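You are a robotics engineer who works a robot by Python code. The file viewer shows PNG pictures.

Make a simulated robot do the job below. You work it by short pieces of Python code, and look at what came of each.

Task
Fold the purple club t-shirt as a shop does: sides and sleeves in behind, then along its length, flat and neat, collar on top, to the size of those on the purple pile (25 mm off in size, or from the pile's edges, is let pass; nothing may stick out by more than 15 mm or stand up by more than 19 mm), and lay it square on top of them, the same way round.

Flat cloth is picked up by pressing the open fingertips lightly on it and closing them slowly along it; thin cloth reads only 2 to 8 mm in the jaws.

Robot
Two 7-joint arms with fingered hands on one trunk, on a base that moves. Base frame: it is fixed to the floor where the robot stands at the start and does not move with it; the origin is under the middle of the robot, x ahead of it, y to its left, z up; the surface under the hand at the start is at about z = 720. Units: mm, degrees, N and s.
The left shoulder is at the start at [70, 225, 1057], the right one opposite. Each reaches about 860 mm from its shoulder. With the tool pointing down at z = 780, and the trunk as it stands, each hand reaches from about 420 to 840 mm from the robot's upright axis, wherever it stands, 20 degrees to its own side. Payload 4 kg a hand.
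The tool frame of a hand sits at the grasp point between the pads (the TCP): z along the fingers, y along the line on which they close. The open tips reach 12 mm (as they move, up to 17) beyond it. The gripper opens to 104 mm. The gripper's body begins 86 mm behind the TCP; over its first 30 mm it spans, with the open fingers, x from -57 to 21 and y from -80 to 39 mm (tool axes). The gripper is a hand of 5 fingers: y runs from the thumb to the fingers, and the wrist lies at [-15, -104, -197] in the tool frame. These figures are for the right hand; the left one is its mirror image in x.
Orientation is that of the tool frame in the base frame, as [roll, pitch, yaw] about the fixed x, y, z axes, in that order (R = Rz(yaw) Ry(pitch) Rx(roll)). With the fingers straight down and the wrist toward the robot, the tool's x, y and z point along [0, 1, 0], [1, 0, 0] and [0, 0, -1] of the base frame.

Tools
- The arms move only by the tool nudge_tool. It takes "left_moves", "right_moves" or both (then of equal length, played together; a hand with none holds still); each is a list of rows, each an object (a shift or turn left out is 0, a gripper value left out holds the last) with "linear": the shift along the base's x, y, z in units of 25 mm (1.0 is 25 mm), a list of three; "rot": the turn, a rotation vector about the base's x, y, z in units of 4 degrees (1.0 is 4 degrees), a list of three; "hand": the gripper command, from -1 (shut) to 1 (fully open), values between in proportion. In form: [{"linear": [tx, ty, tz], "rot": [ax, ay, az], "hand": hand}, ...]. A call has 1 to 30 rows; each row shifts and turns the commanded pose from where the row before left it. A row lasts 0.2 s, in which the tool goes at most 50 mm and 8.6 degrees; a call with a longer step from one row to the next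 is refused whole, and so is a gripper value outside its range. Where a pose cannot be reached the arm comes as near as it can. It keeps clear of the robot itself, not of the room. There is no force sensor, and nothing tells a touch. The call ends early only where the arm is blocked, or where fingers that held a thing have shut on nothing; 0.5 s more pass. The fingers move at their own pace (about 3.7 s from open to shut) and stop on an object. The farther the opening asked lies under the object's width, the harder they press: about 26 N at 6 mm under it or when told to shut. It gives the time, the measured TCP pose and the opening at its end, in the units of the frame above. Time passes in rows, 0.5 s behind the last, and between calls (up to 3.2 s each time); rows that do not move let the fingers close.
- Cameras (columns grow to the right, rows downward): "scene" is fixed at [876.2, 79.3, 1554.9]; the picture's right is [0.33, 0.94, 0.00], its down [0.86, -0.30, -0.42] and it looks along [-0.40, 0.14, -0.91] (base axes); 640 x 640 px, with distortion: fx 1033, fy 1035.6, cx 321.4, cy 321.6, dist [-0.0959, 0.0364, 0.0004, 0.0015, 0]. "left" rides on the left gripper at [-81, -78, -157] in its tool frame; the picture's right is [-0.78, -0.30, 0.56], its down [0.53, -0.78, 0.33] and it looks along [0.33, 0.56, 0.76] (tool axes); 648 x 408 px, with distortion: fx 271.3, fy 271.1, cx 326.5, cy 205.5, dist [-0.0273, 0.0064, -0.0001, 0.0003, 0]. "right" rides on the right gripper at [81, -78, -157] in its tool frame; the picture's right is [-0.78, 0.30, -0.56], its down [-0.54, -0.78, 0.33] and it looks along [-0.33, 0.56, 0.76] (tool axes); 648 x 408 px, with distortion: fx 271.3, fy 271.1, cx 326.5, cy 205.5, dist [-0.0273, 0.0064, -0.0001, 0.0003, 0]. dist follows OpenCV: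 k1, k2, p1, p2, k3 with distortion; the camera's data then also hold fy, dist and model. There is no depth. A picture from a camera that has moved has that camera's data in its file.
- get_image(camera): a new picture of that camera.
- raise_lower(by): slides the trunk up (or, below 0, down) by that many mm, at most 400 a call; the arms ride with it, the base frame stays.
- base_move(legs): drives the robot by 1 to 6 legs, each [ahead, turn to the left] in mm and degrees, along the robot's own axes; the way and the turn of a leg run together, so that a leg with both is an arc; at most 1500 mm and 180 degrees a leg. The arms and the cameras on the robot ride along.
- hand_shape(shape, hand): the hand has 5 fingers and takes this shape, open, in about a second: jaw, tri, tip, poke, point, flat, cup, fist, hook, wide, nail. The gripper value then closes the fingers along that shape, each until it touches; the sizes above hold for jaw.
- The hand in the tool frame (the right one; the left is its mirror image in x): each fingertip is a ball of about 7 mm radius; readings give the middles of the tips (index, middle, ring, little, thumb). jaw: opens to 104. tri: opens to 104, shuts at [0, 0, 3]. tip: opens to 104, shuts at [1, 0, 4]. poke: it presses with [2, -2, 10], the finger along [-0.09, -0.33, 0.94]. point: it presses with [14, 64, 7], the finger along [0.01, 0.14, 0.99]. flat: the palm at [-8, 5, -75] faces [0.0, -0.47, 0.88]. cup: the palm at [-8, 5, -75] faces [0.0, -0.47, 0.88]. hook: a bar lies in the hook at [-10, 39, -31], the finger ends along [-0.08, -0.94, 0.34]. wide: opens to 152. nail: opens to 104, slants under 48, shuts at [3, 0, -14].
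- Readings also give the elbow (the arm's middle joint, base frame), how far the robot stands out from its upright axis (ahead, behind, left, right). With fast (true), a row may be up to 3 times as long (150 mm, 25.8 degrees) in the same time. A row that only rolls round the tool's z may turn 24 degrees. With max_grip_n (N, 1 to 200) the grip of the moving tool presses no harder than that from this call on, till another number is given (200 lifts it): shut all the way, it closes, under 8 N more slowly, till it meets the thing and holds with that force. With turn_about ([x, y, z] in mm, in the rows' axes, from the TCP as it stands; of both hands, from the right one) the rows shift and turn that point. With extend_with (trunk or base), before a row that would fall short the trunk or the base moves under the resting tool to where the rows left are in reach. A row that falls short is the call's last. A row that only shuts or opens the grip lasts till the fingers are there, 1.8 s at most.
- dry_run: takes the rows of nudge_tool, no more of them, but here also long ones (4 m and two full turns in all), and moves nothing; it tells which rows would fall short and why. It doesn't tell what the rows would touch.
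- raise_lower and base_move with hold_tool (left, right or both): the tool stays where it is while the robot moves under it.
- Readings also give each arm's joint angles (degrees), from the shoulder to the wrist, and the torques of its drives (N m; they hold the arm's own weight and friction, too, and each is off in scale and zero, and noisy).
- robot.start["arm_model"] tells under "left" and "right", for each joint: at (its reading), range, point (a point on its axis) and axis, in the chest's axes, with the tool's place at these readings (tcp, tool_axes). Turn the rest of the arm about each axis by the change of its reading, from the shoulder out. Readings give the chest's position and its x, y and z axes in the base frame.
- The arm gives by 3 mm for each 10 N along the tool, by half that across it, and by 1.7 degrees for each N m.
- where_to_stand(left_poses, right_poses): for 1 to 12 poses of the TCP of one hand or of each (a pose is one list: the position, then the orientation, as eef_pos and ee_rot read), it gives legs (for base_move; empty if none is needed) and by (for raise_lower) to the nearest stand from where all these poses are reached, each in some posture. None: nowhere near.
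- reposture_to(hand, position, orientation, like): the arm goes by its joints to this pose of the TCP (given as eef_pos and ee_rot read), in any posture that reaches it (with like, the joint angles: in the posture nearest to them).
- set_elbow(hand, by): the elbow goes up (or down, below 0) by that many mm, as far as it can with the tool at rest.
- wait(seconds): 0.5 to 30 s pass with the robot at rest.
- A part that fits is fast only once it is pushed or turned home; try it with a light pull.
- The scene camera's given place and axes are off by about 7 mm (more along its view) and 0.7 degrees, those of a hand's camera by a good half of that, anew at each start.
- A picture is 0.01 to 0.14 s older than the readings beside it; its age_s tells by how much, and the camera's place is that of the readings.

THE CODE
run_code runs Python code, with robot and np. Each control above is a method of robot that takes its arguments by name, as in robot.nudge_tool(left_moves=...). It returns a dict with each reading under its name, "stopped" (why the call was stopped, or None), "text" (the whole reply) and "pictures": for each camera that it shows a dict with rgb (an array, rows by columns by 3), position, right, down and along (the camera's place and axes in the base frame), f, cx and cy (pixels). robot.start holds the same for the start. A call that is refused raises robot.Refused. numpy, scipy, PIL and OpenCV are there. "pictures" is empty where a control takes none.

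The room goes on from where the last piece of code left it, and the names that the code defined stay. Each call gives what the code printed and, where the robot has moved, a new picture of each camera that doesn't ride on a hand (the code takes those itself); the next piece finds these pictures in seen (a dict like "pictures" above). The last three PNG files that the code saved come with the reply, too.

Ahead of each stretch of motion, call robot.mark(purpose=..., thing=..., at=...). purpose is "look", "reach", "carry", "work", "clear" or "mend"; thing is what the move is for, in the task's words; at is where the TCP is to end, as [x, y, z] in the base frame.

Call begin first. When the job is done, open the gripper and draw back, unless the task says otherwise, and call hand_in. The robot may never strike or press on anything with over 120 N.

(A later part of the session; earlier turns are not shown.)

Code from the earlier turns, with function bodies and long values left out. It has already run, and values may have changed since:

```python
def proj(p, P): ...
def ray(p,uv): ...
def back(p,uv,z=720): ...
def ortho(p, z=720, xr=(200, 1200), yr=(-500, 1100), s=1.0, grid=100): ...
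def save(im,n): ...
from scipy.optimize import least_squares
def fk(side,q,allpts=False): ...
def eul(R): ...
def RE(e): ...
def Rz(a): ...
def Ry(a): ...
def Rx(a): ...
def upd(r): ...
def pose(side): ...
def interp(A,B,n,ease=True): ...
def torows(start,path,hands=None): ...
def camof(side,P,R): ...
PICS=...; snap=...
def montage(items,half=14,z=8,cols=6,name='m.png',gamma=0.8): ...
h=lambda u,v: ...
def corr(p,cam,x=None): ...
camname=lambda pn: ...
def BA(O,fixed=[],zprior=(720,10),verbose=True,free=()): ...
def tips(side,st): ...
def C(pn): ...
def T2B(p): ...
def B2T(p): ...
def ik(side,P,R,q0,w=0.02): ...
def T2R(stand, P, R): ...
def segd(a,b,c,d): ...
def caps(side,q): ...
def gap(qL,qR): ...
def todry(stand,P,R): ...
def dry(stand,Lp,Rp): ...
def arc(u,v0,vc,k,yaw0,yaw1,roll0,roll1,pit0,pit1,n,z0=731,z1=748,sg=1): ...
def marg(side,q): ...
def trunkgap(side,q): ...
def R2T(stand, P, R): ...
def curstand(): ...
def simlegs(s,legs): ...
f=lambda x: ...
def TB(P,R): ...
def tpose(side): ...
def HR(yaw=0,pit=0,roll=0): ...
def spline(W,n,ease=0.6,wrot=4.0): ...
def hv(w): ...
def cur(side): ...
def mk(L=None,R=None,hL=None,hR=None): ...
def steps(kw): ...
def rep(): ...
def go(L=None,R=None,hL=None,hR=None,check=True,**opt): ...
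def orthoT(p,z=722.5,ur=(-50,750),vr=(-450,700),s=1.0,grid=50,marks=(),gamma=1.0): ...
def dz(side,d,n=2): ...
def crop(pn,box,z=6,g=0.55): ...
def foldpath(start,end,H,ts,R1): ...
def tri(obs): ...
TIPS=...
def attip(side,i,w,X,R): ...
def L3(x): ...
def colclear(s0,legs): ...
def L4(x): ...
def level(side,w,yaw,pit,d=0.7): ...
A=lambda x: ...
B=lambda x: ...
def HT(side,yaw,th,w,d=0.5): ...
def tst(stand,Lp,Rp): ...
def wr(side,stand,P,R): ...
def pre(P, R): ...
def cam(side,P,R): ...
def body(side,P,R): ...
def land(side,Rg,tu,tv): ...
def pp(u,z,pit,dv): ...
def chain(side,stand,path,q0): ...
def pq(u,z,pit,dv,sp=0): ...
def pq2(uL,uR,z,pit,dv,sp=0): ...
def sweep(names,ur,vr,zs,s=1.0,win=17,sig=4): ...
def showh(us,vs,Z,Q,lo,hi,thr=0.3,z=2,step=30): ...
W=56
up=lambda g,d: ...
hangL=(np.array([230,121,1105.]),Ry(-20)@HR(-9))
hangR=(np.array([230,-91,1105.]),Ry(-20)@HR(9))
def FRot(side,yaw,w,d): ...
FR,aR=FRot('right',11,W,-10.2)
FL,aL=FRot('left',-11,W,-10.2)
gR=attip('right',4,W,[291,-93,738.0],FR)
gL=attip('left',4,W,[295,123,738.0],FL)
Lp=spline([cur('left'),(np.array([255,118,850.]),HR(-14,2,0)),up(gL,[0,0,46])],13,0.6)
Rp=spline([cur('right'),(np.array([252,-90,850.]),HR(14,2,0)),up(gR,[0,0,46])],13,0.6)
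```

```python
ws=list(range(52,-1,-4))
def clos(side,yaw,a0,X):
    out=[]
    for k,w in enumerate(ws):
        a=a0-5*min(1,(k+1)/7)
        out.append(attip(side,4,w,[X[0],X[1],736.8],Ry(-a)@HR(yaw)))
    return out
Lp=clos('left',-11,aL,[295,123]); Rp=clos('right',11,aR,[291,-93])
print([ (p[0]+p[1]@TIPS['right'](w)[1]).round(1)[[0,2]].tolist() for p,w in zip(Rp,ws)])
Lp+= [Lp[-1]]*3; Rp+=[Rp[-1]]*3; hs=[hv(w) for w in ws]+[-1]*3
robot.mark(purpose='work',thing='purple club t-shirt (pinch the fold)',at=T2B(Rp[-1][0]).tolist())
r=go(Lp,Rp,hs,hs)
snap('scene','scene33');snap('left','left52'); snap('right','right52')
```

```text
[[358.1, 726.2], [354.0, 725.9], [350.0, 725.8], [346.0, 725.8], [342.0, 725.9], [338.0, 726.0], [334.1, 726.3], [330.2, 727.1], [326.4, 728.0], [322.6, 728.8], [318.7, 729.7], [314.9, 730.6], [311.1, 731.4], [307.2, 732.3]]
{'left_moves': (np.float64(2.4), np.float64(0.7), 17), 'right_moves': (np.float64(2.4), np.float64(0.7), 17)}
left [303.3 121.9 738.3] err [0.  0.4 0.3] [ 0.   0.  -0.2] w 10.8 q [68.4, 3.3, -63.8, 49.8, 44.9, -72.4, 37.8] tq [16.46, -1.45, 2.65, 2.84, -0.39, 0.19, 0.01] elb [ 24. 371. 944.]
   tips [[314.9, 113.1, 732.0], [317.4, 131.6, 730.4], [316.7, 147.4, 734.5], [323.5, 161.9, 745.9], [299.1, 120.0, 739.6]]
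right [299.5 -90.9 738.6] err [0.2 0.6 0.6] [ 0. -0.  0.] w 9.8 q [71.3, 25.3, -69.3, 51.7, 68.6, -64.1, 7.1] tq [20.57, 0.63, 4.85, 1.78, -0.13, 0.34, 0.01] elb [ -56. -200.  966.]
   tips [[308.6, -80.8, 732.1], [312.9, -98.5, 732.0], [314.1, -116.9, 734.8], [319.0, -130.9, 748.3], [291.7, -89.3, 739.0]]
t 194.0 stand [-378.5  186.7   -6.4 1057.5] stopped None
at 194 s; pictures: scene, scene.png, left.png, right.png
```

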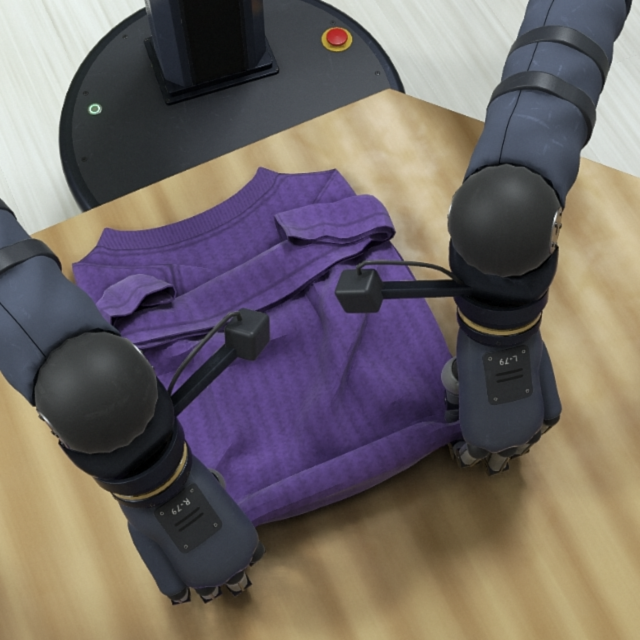

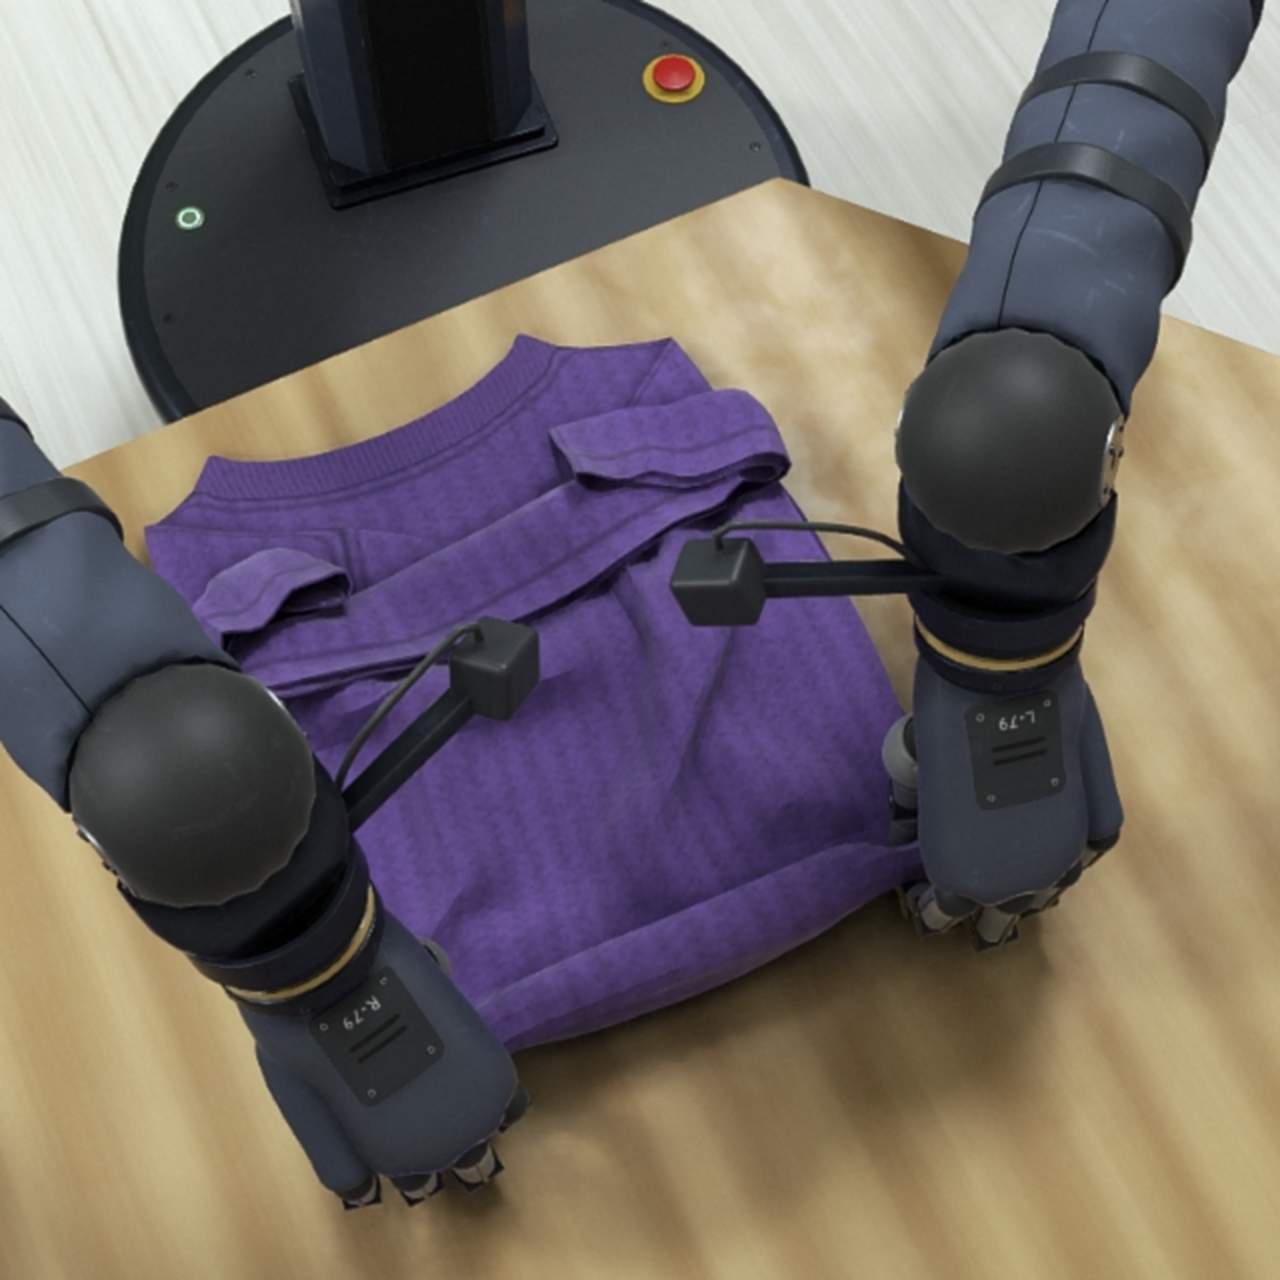

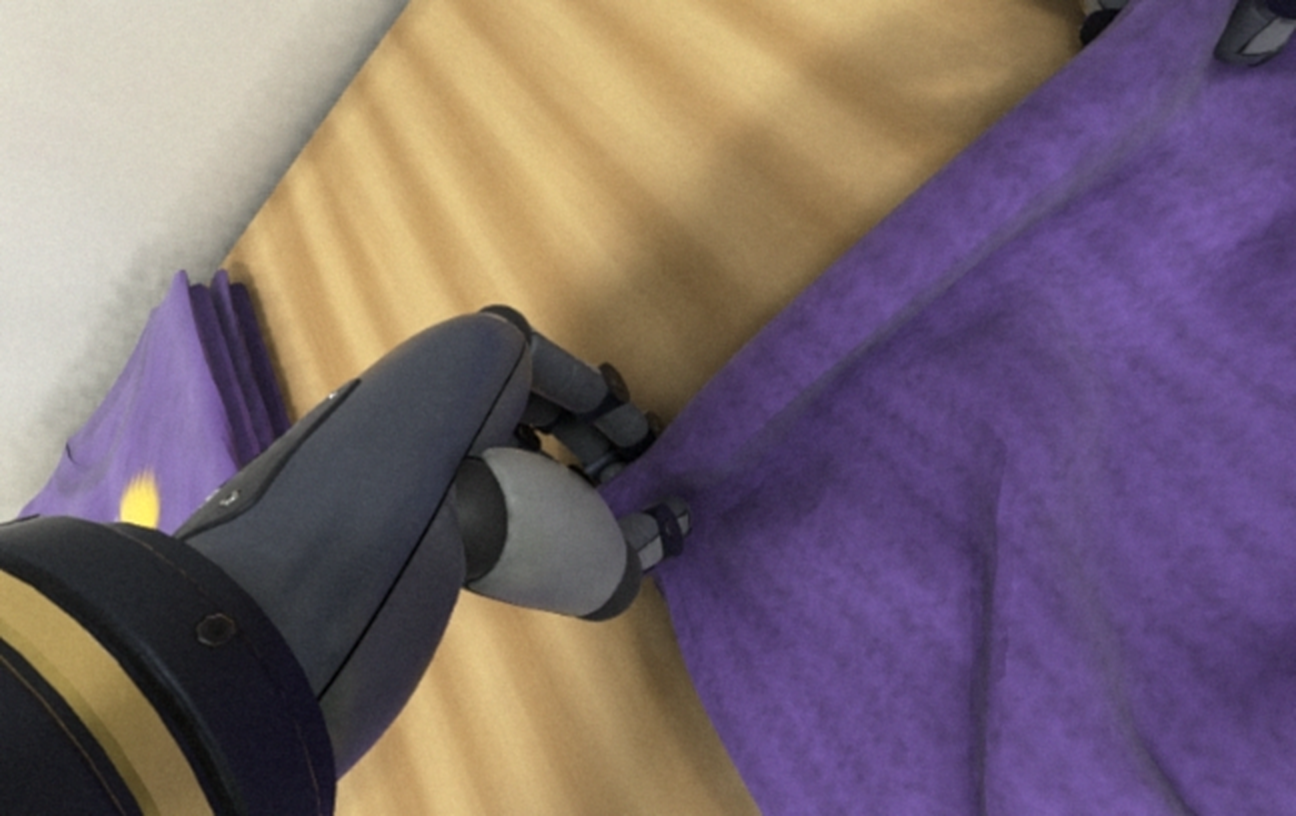

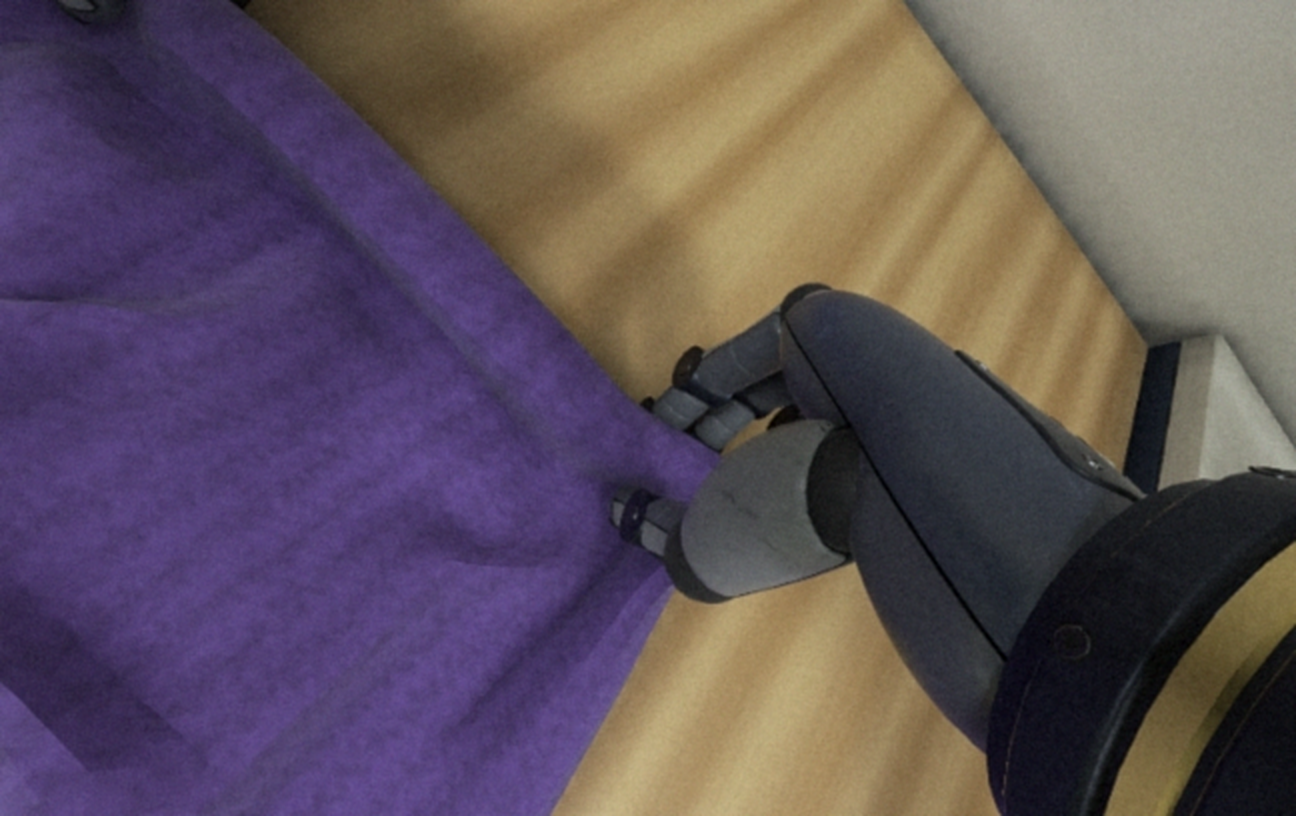

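```python
def pf(uL,uR,z,pit,vc=15.0,half=106.5,yaw=11,ya=0):
    M=Rz(ya); c=np.array([(uL+uR)/2,vc,z])
    return (c+M@np.array([(uL-uR)/2,half,0]),M@Ry(-pit)@HR(-yaw)),(c+M@np.array([(uR-uL)/2,-half,0]),M@Ry(-pit)@HR(yaw))
way=[pf(290,286,790,-9),pf(262,259,900,-1)]
Lp=spline([cur('left')]+[w[0] for w in way],10,0.7); Rp=spline([cur('right')]+[w[1] for w in way],10,0.7)
robot.mark(purpose='carry',thing='purple club t-shirt',at=T2B(pf(235,232,1100,10)[1][0]).tolist())
r=go(Lp,Rp)
snap('scene','scene34');snap('left','left53'); snap('right','right53')
```

```text
{'left_moves': (np.float64(23.1), np.float64(1.6), 10), 'right_moves': (np.float64(23.1), np.float64(1.6), 10)}
left [262.4 122.1 900.1] err [0.4 0.6 0.1] [ 0.   0.1 -0.1] w 10.2 q [76.1, 11.7, -61.4, 80.1, 41.7, -90.1, 50.6] tq [16.09, -0.79, 4.71, 1.64, -0.71, 0.38, 0.01] elb [ 38. 417. 989.]
   tips [[274.9, 113.3, 896.3], [277.7, 129.8, 895.8], [276.2, 147.6, 899.0], [280.1, 163.5, 911.8], [257.9, 120.2, 900.5]]
right [258.1 -91.2 900.5] err [-0.9  0.3  0.5] [-0.   0.2 -0.2] w 8.2 q [80.1, 41.0, -66.9, 83.6, 66.8, -72.1, 23.1] tq [18.97, 0.61, 7.15, 0.74, -0.31, 0.63, -0.01] elb [ -98. -274. 1021.]
   tips [[268.9, -81.2, 896.7], [272.8, -99.5, 897.7], [271.9, -116.5, 899.8], [274.4, -131.2, 912.6], [250.5, -89.5, 899.4]]
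t 196.4 stand [-378.5  186.7   -6.4 1058.3] stopped None
at 197 s; pictures: scene, scene.png, left.png, right.png
```

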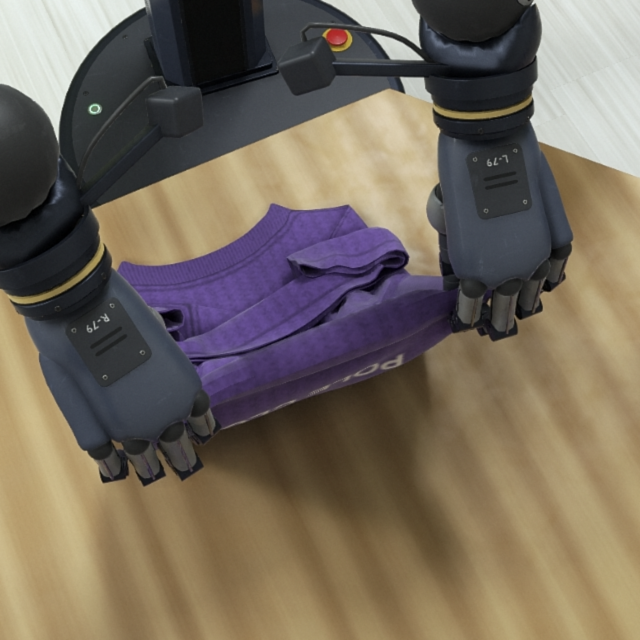

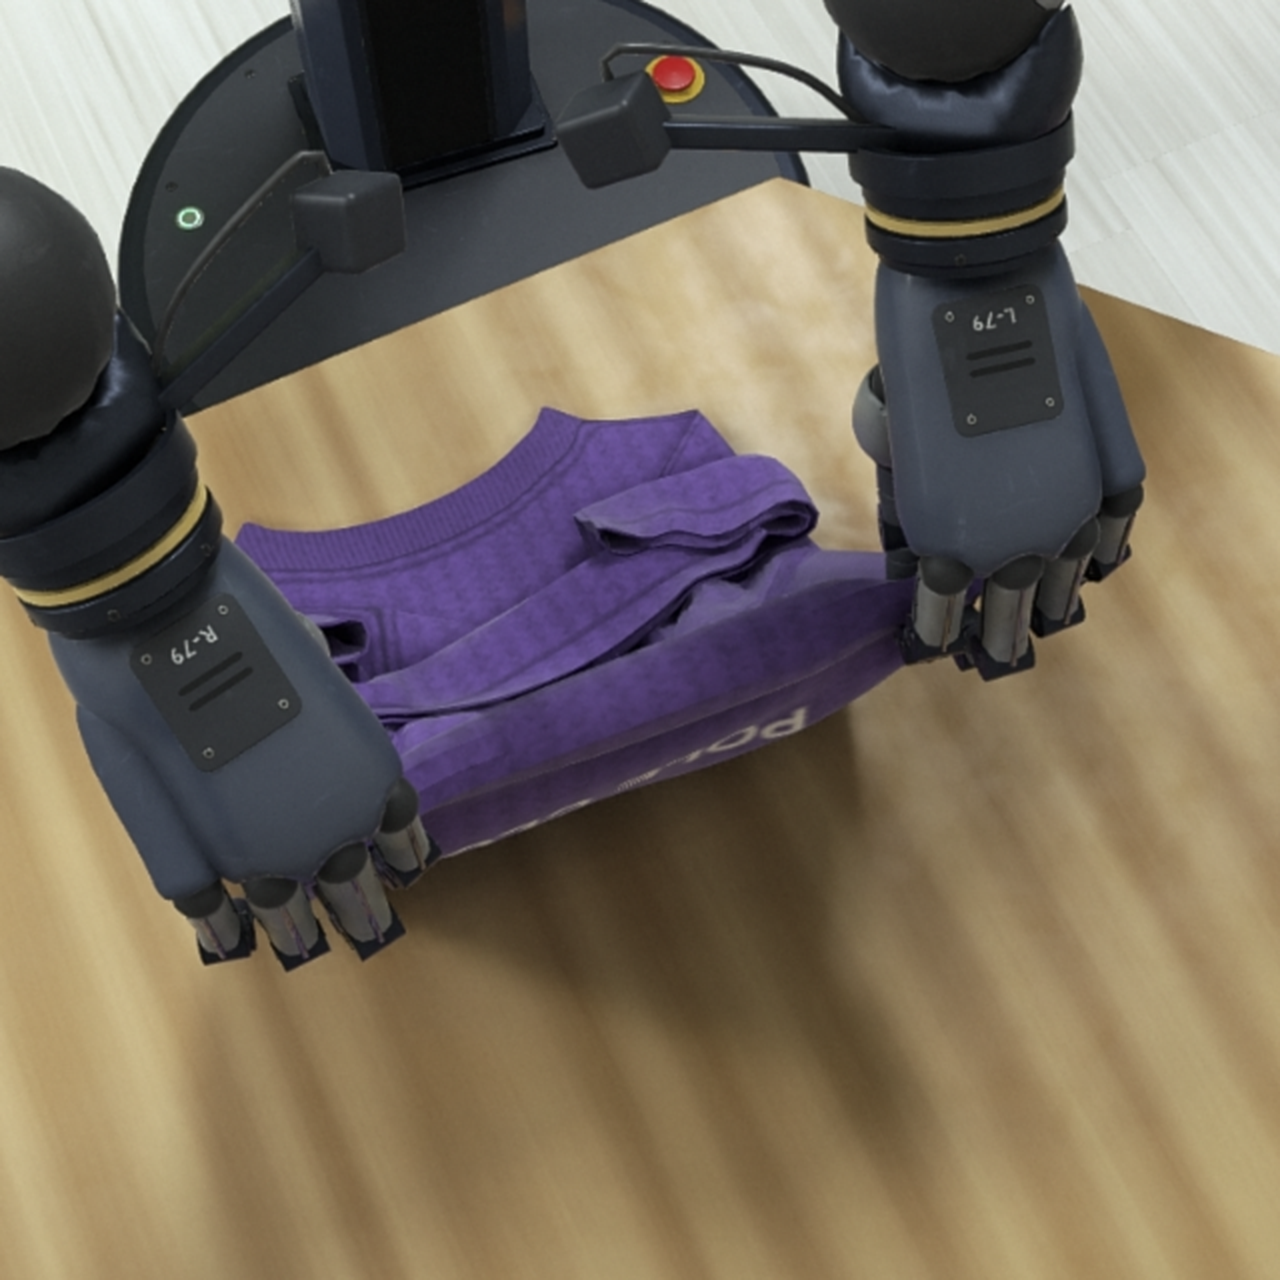

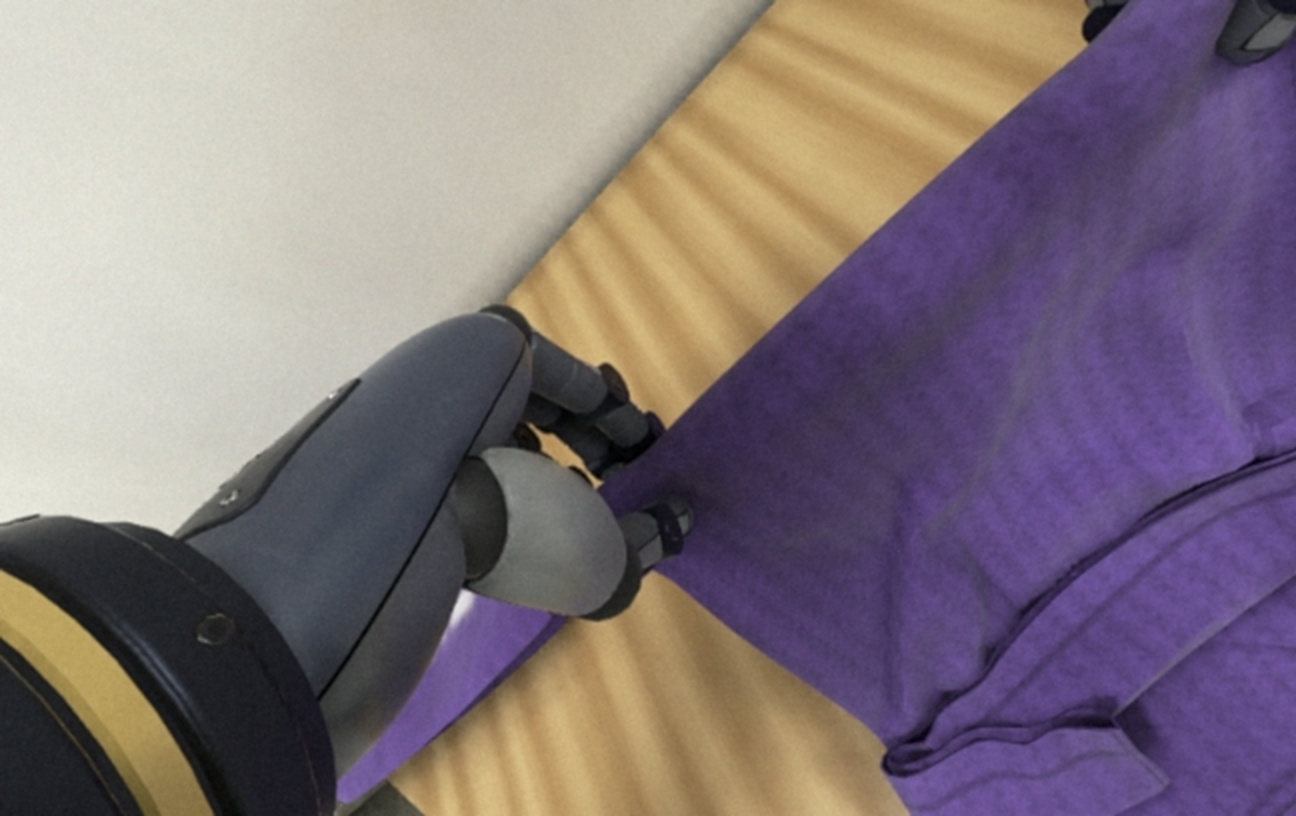

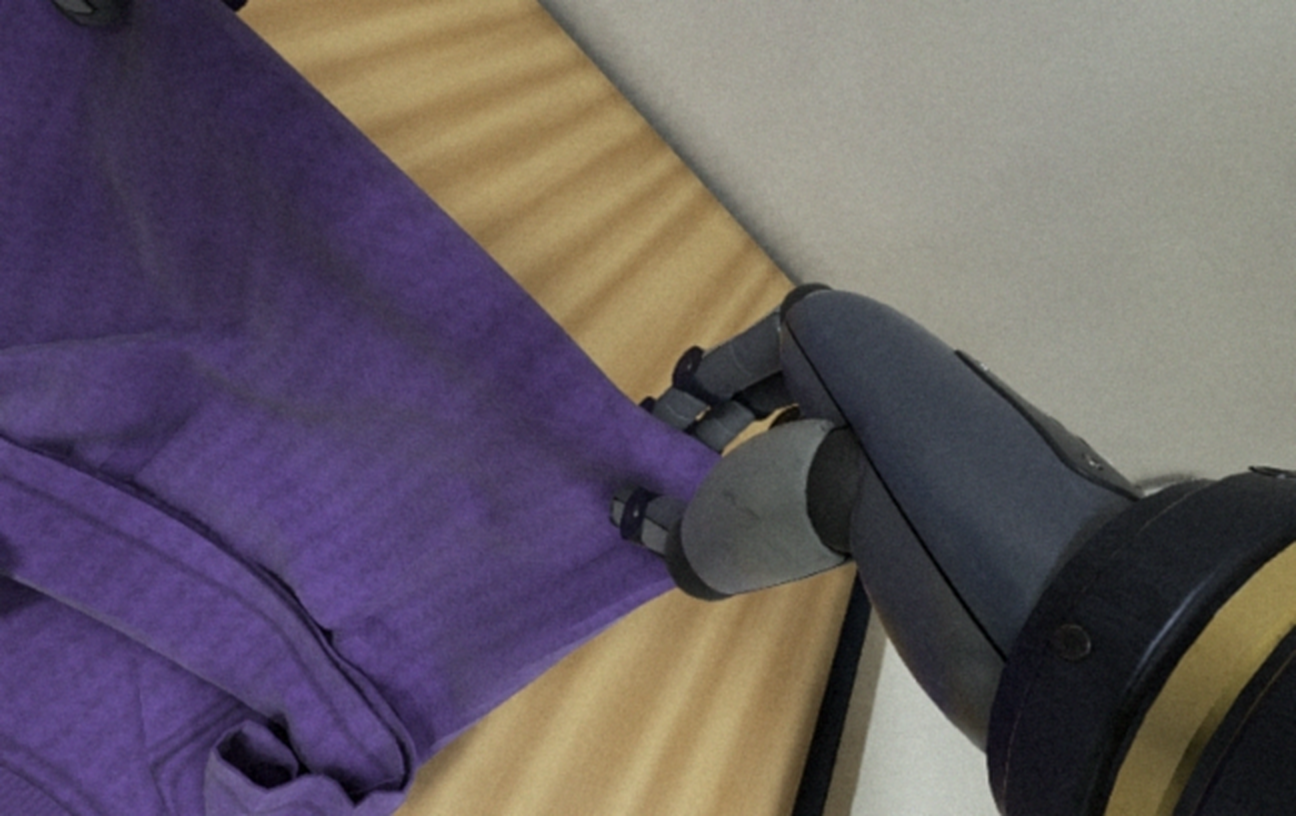

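```python
way=[pf(232,229,1000,4),pf(215,212,1105,9)]
Lp=spline([cur('left')]+[w[0] for w in way],12,0.7); Rp=spline([cur('right')]+[w[1] for w in way],12,0.7)
r=go(Lp,Rp)
snap('scene','scene35');snap('left','left54'); snap('right','right54')
```

```text
{'left_moves': (np.float64(24.3), np.float64(1.2), 12), 'right_moves': (np.float64(24.3), np.float64(1.2), 12)}
left [ 215.5  121.5 1104.2] err [ 0.5  0.  -0.8] [-0.1  0.3 -0.2] w 10.1 q [101.9, 12.8, -64.5, 84.8, 56.2, -99.4, 56.6] tq [14.75, 0.49, 5.01, -0.73, -0.97, 0.48, 0.07] elb [  37.  424. 1133.]
   tips [[228.5, 112.7, 1102.6], [231.1, 128.3, 1101.8], [228.5, 147.9, 1106.4], [231.0, 163.0, 1118.7], [211.0, 119.7, 1103.8]]
right [ 211.8  -90.9 1105.5] err [-0.2  0.6  0.5] [-0.1  0.  -0.1] w 5.6 q [97.6, 43.4, -59.0, 90.1, 72.4, -86.3, 25.4] tq [16.48, -0.11, 6.77, -0.63, -0.62, 0.89, 0.05] elb [-111. -284. 1101.]
   tips [[223.7, -81.0, 1102.9], [225.6, -100.5, 1104.4], [225.3, -116.8, 1106.9], [225.8, -130.9, 1120.3], [206.6, -88.5, 1103.5]]
t 199.6 stand [-378.5  186.7   -6.4 1057.3] stopped None
at 201 s; pictures: scene, scene.png, left.png, right.png
```

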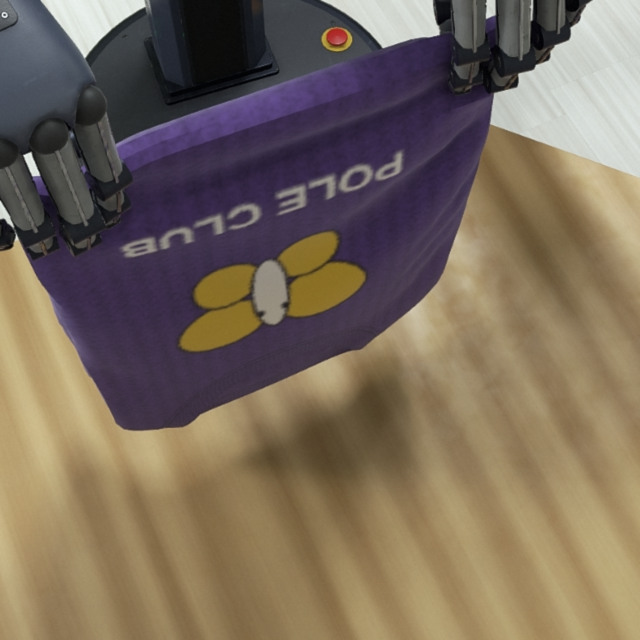

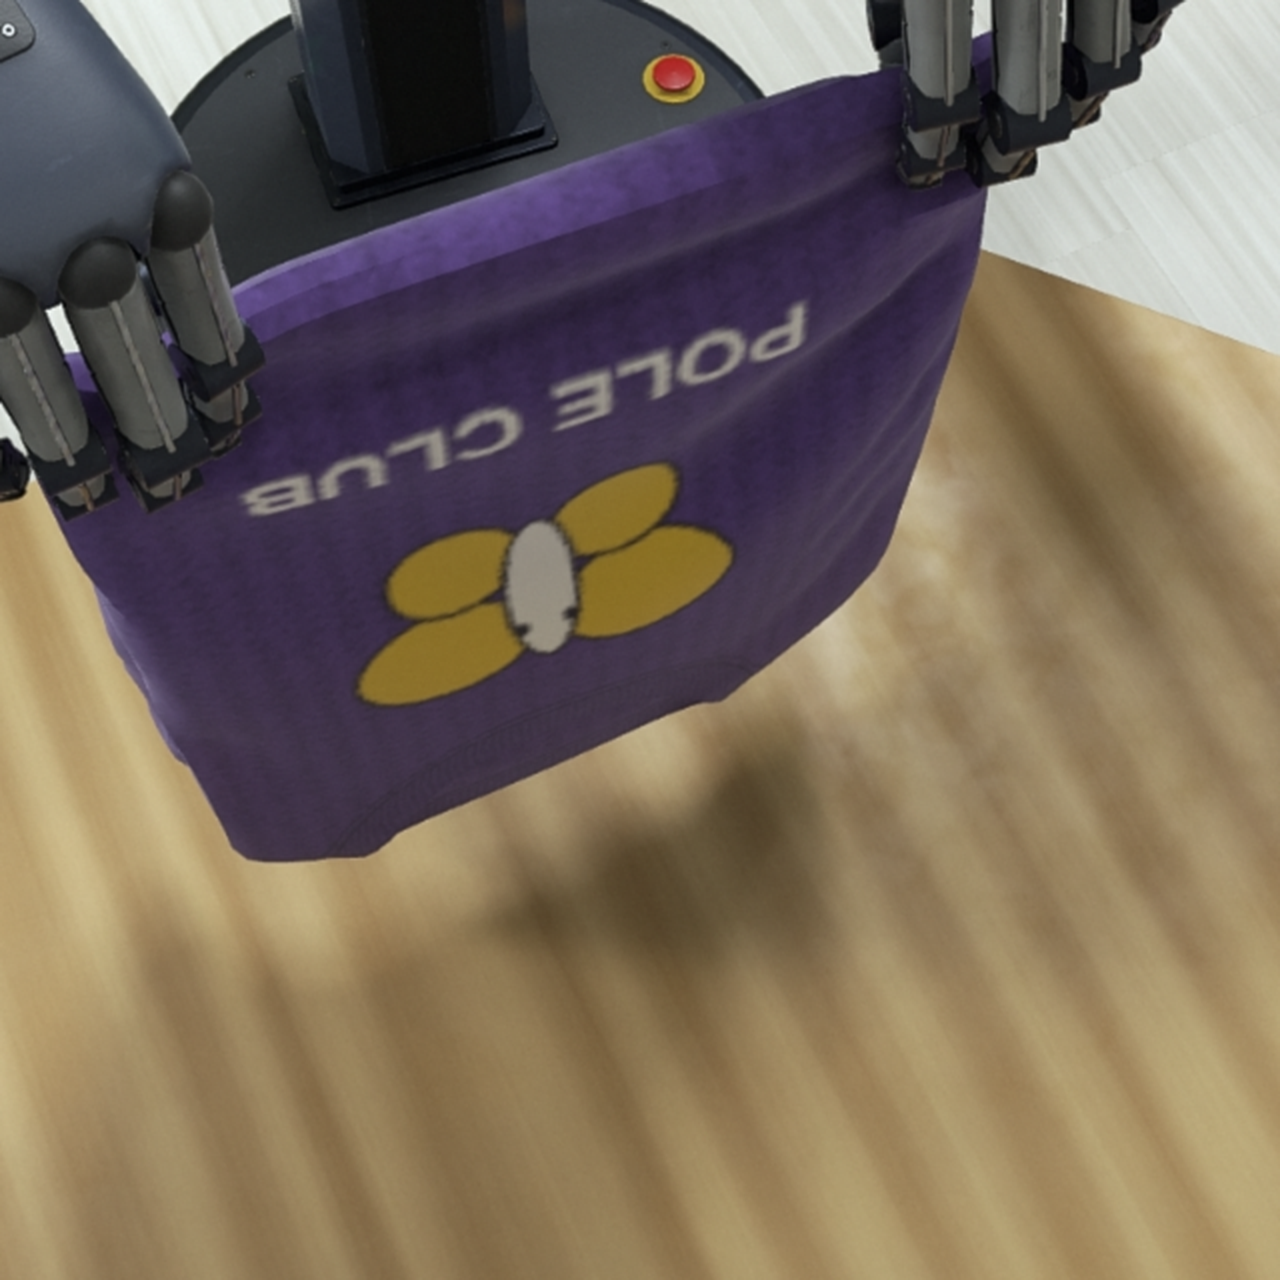

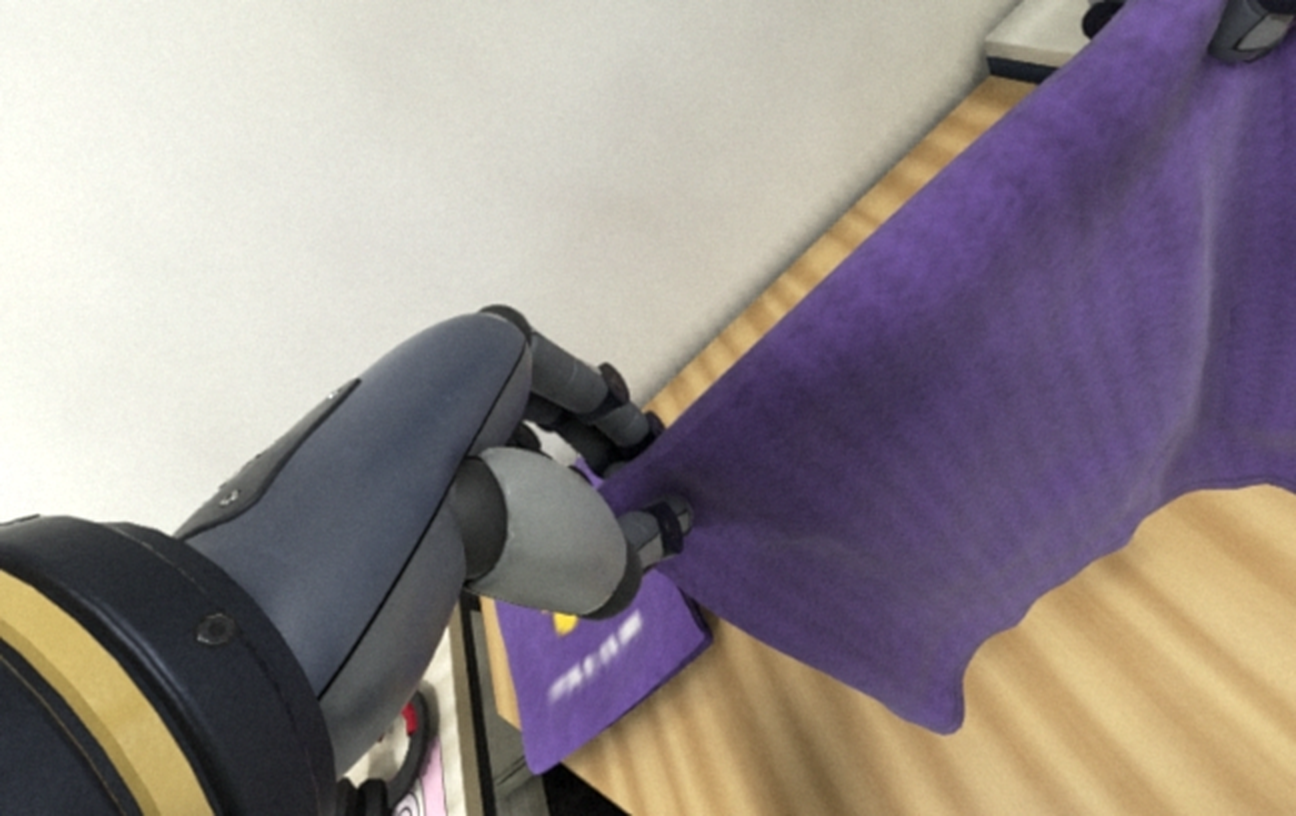

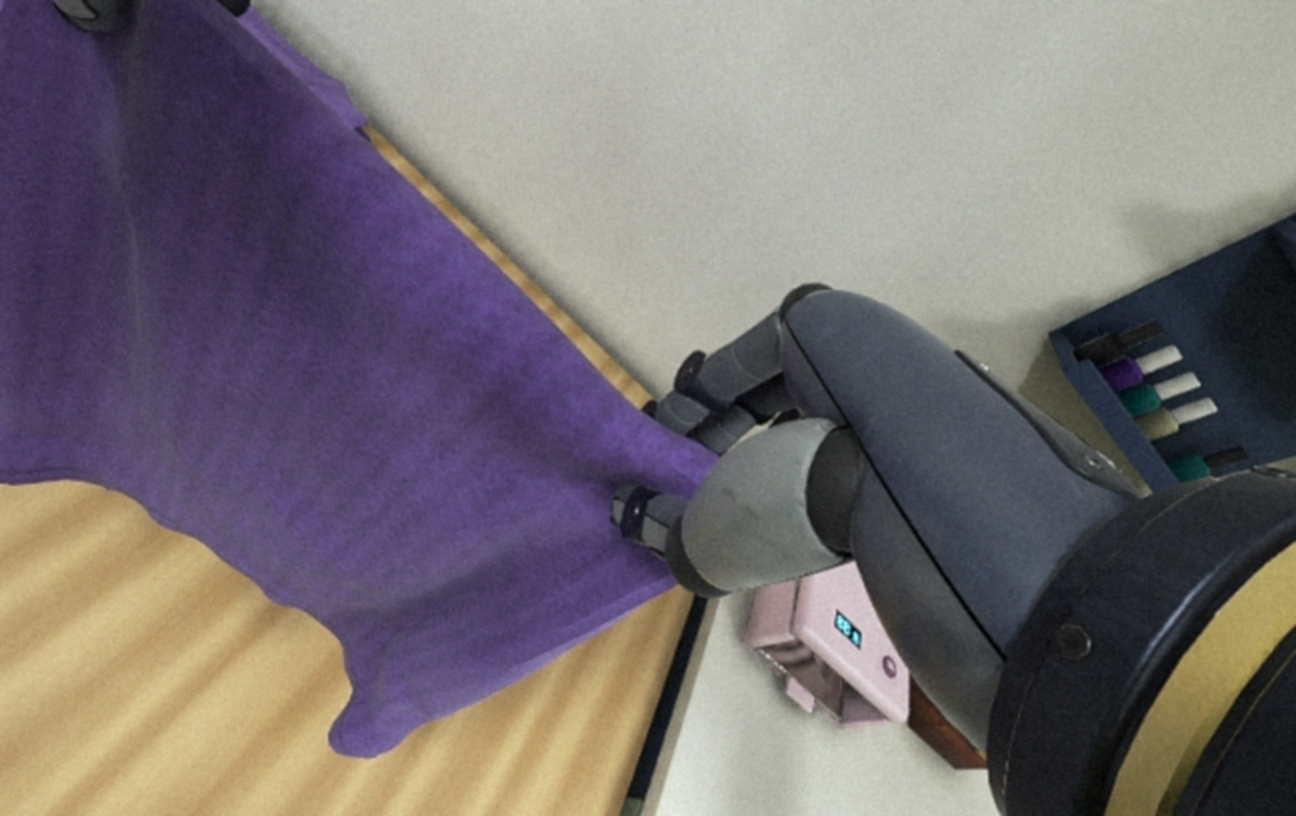

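```python
snap('scene','scene36',False);snap('left','left55',False); snap('right','right55',False)
print(np.abs(PICS['scene36']['rgb'].astype(int)-PICS['scene35']['rgb']).mean())
print(tri([('left54',h(1140,522)),('right54',h(272,600))]),tri([('left54',h(1030,605)),('right54',h(160,525))]))
print(tri([('left54',h(1270,485)),('right54',h(345,650))]),tri([('left54',h(965,670)),('right54',h(85,482))]))
# collar tips: 151 mm apart
for z in(770,780,790,800,810):
    p=B2T(back(C('scene35'),[h(366,856),h(720,701),h(245,858),h(880,565)],z)); print(z,p[:,:2].round().tolist(),np.linalg.norm(p[0]-p[1]).round(1))
for z in(780,790,800,810):
    print(z,B2T(back(C('left54'),[h(950,735)],z)).round(),B2T(back(C('right54'),[h(340,750)],z)).round())
save(np.hstack([crop('left54',(400,200,648,400),3,0.5),crop('right54',(0,200,248,400),3,0.5)]),'a.png')
save(crop('scene35',(20,150,520,450),3,0.5),'b.png')
```

```text
1.4473331705729167
(array([171.1, -18.7, 888.1]), [3.2, 3.2]) (array([171.9,  49.3, 876.7]), [3.0, 3.0])
(array([158.5, -62.4, 907.7]), [5.5, 5.5]) (array([177. , 105.8, 820.4]), [0.5, 0.5])
770 [[221.0, -82.0], [224.0, 72.0], [201.0, -125.0], [199.0, 159.0]] 153.7
780 [[225.0, -82.0], [227.0, 70.0], [205.0, -124.0], [203.0, 156.0]] 151.6
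790 [[228.0, -82.0], [231.0, 67.0], [209.0, -124.0], [206.0, 152.0]] 149.6
800 [[232.0, -83.0], [234.0, 65.0], [212.0, -124.0], [210.0, 149.0]] 147.6
810 [[235.0, -83.0], [238.0, 63.0], [216.0, -123.0], [214.0, 146.0]] 145.6
780 [[159. 146. 780.]] [[ 142. -116.  780.]]
790 [[157. 144. 790.]] [[ 141. -114.  790.]]
800 [[156. 143. 800.]] [[ 140. -112.  800.]]
810 [[155. 141. 810.]] [[ 138. -110.  810.]]
at 201 s; pictures: a.png, b.png
```

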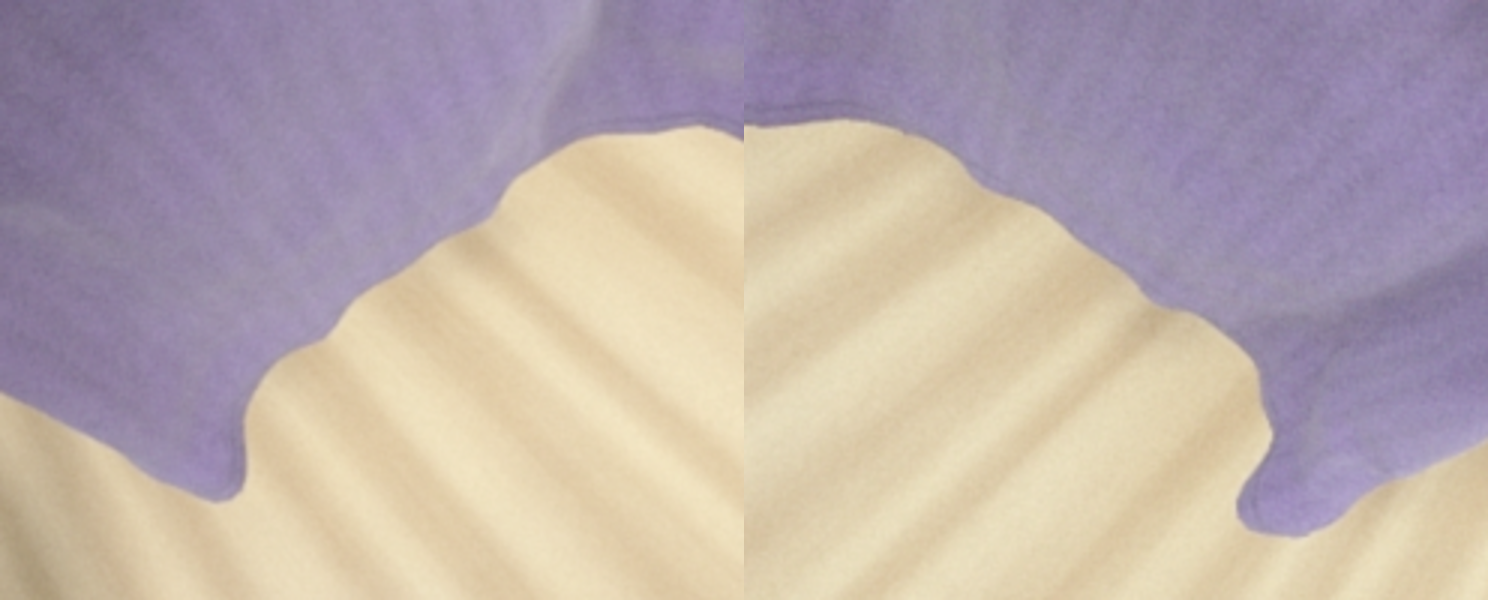

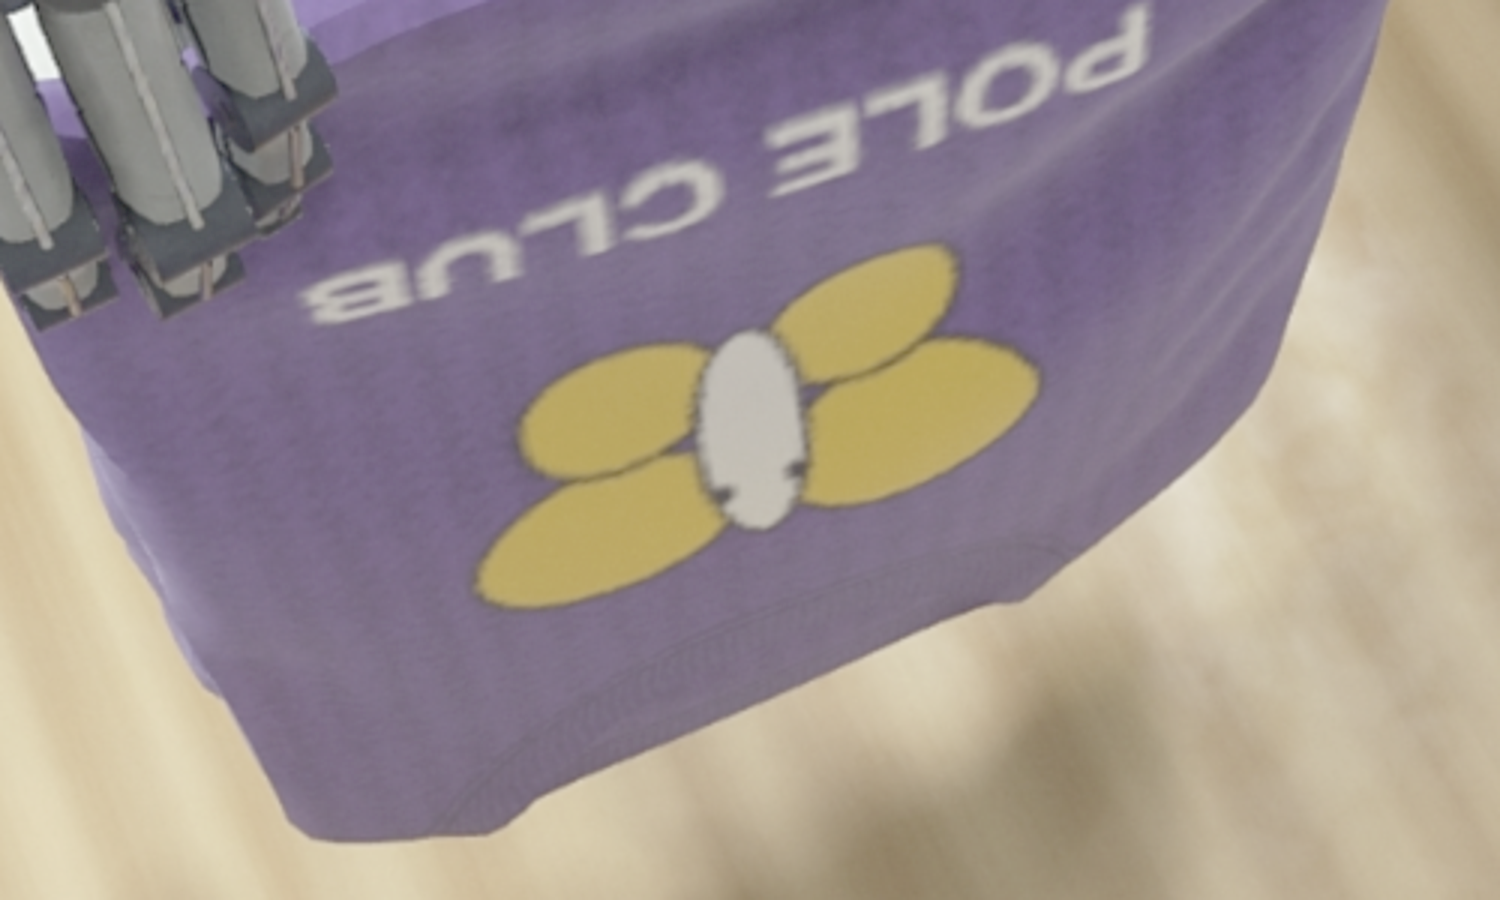

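```python
save(np.vstack([orthoT(C(n),795,(100,260),(-170,200),3,gamma=0.6,grid=20) for n in('left54','right54')]),'a.png')
print([k for k in PICS])
save(np.hstack([crop('left52',(10,120,160,270),5,0.55),crop('left45',(220,280,370,408),5,0.55)[np.r_[0:640,[639]*110]]]),'b.png')
```

```text
['left0', 'right0', 'scene0', 'left1', 'scene1', 'left2', 'right1', 'left3', 'right2', 'left4', 'right3', 'left5', 'right4', 'left6', 'scene2', 'right5', 'left7', 'left8', 'right6', 'left9', 'right7', 'left10', 'right8', 'left11', 'right9', 'left12', 'scene3', 'right10', 'scene4', 'right11', 'left13', 'scene5', 'right12', 'left14', 'right13', 'left15', 'scene6', 'right14', 'left16', 'scene7', 'left17', 'left18', 'left19', 'scene8', 'scene9', 'right15', 'left20', 'right16', 'left21', 'scene10', 'right17', 'left22', 'right18', 'left23', 'right19', 'left24', 'right20', 'left25', 'scene11', 'right21', 'left26', 'scene12', 'right22', 'scene13', 'right23', 'right24', 'right25', 'scene14', 'right26', 'left27', 'scene15', 'right27', 'left28', 'scene16', 'right28', 'left29', 'scene17', 'right29', 'left30', 'scene18', 'left31', 'left32', 'right30', 'left33', 'right31', 'left34', 'right32', 'right33', 'scene19', 'left35', 'right34', 'right35', 'right36', 'scene20', 'left36', 'right37', 'scene21', 'left37', 'scene22', 'left38', 'right38', 'scene23', 'left39', 'right39', 'scene24', 'left40', 'right40', 'scene25', 'left41', 'right41', 'left42', 'right42', 'left43', 'right43', 'left44', 'right44', 'scene26', 'left45', 'right45', 'scene27', 'left46', 'right46', 'scene28', 'left47', 'right47', 'scene29', 'left48', 'right48', 'scene30', 'left49', 'right49', 'scene31', 'left50', 'right50', 'scene32', 'left51', 'right51', 'scene33', 'left52', 'right52', 'scene34', 'left53', 'right53', 'scene35', 'left54',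 'right54', 'scene36', 'left55', 'right55']
at 201 s; pictures: a.png, b.png
```

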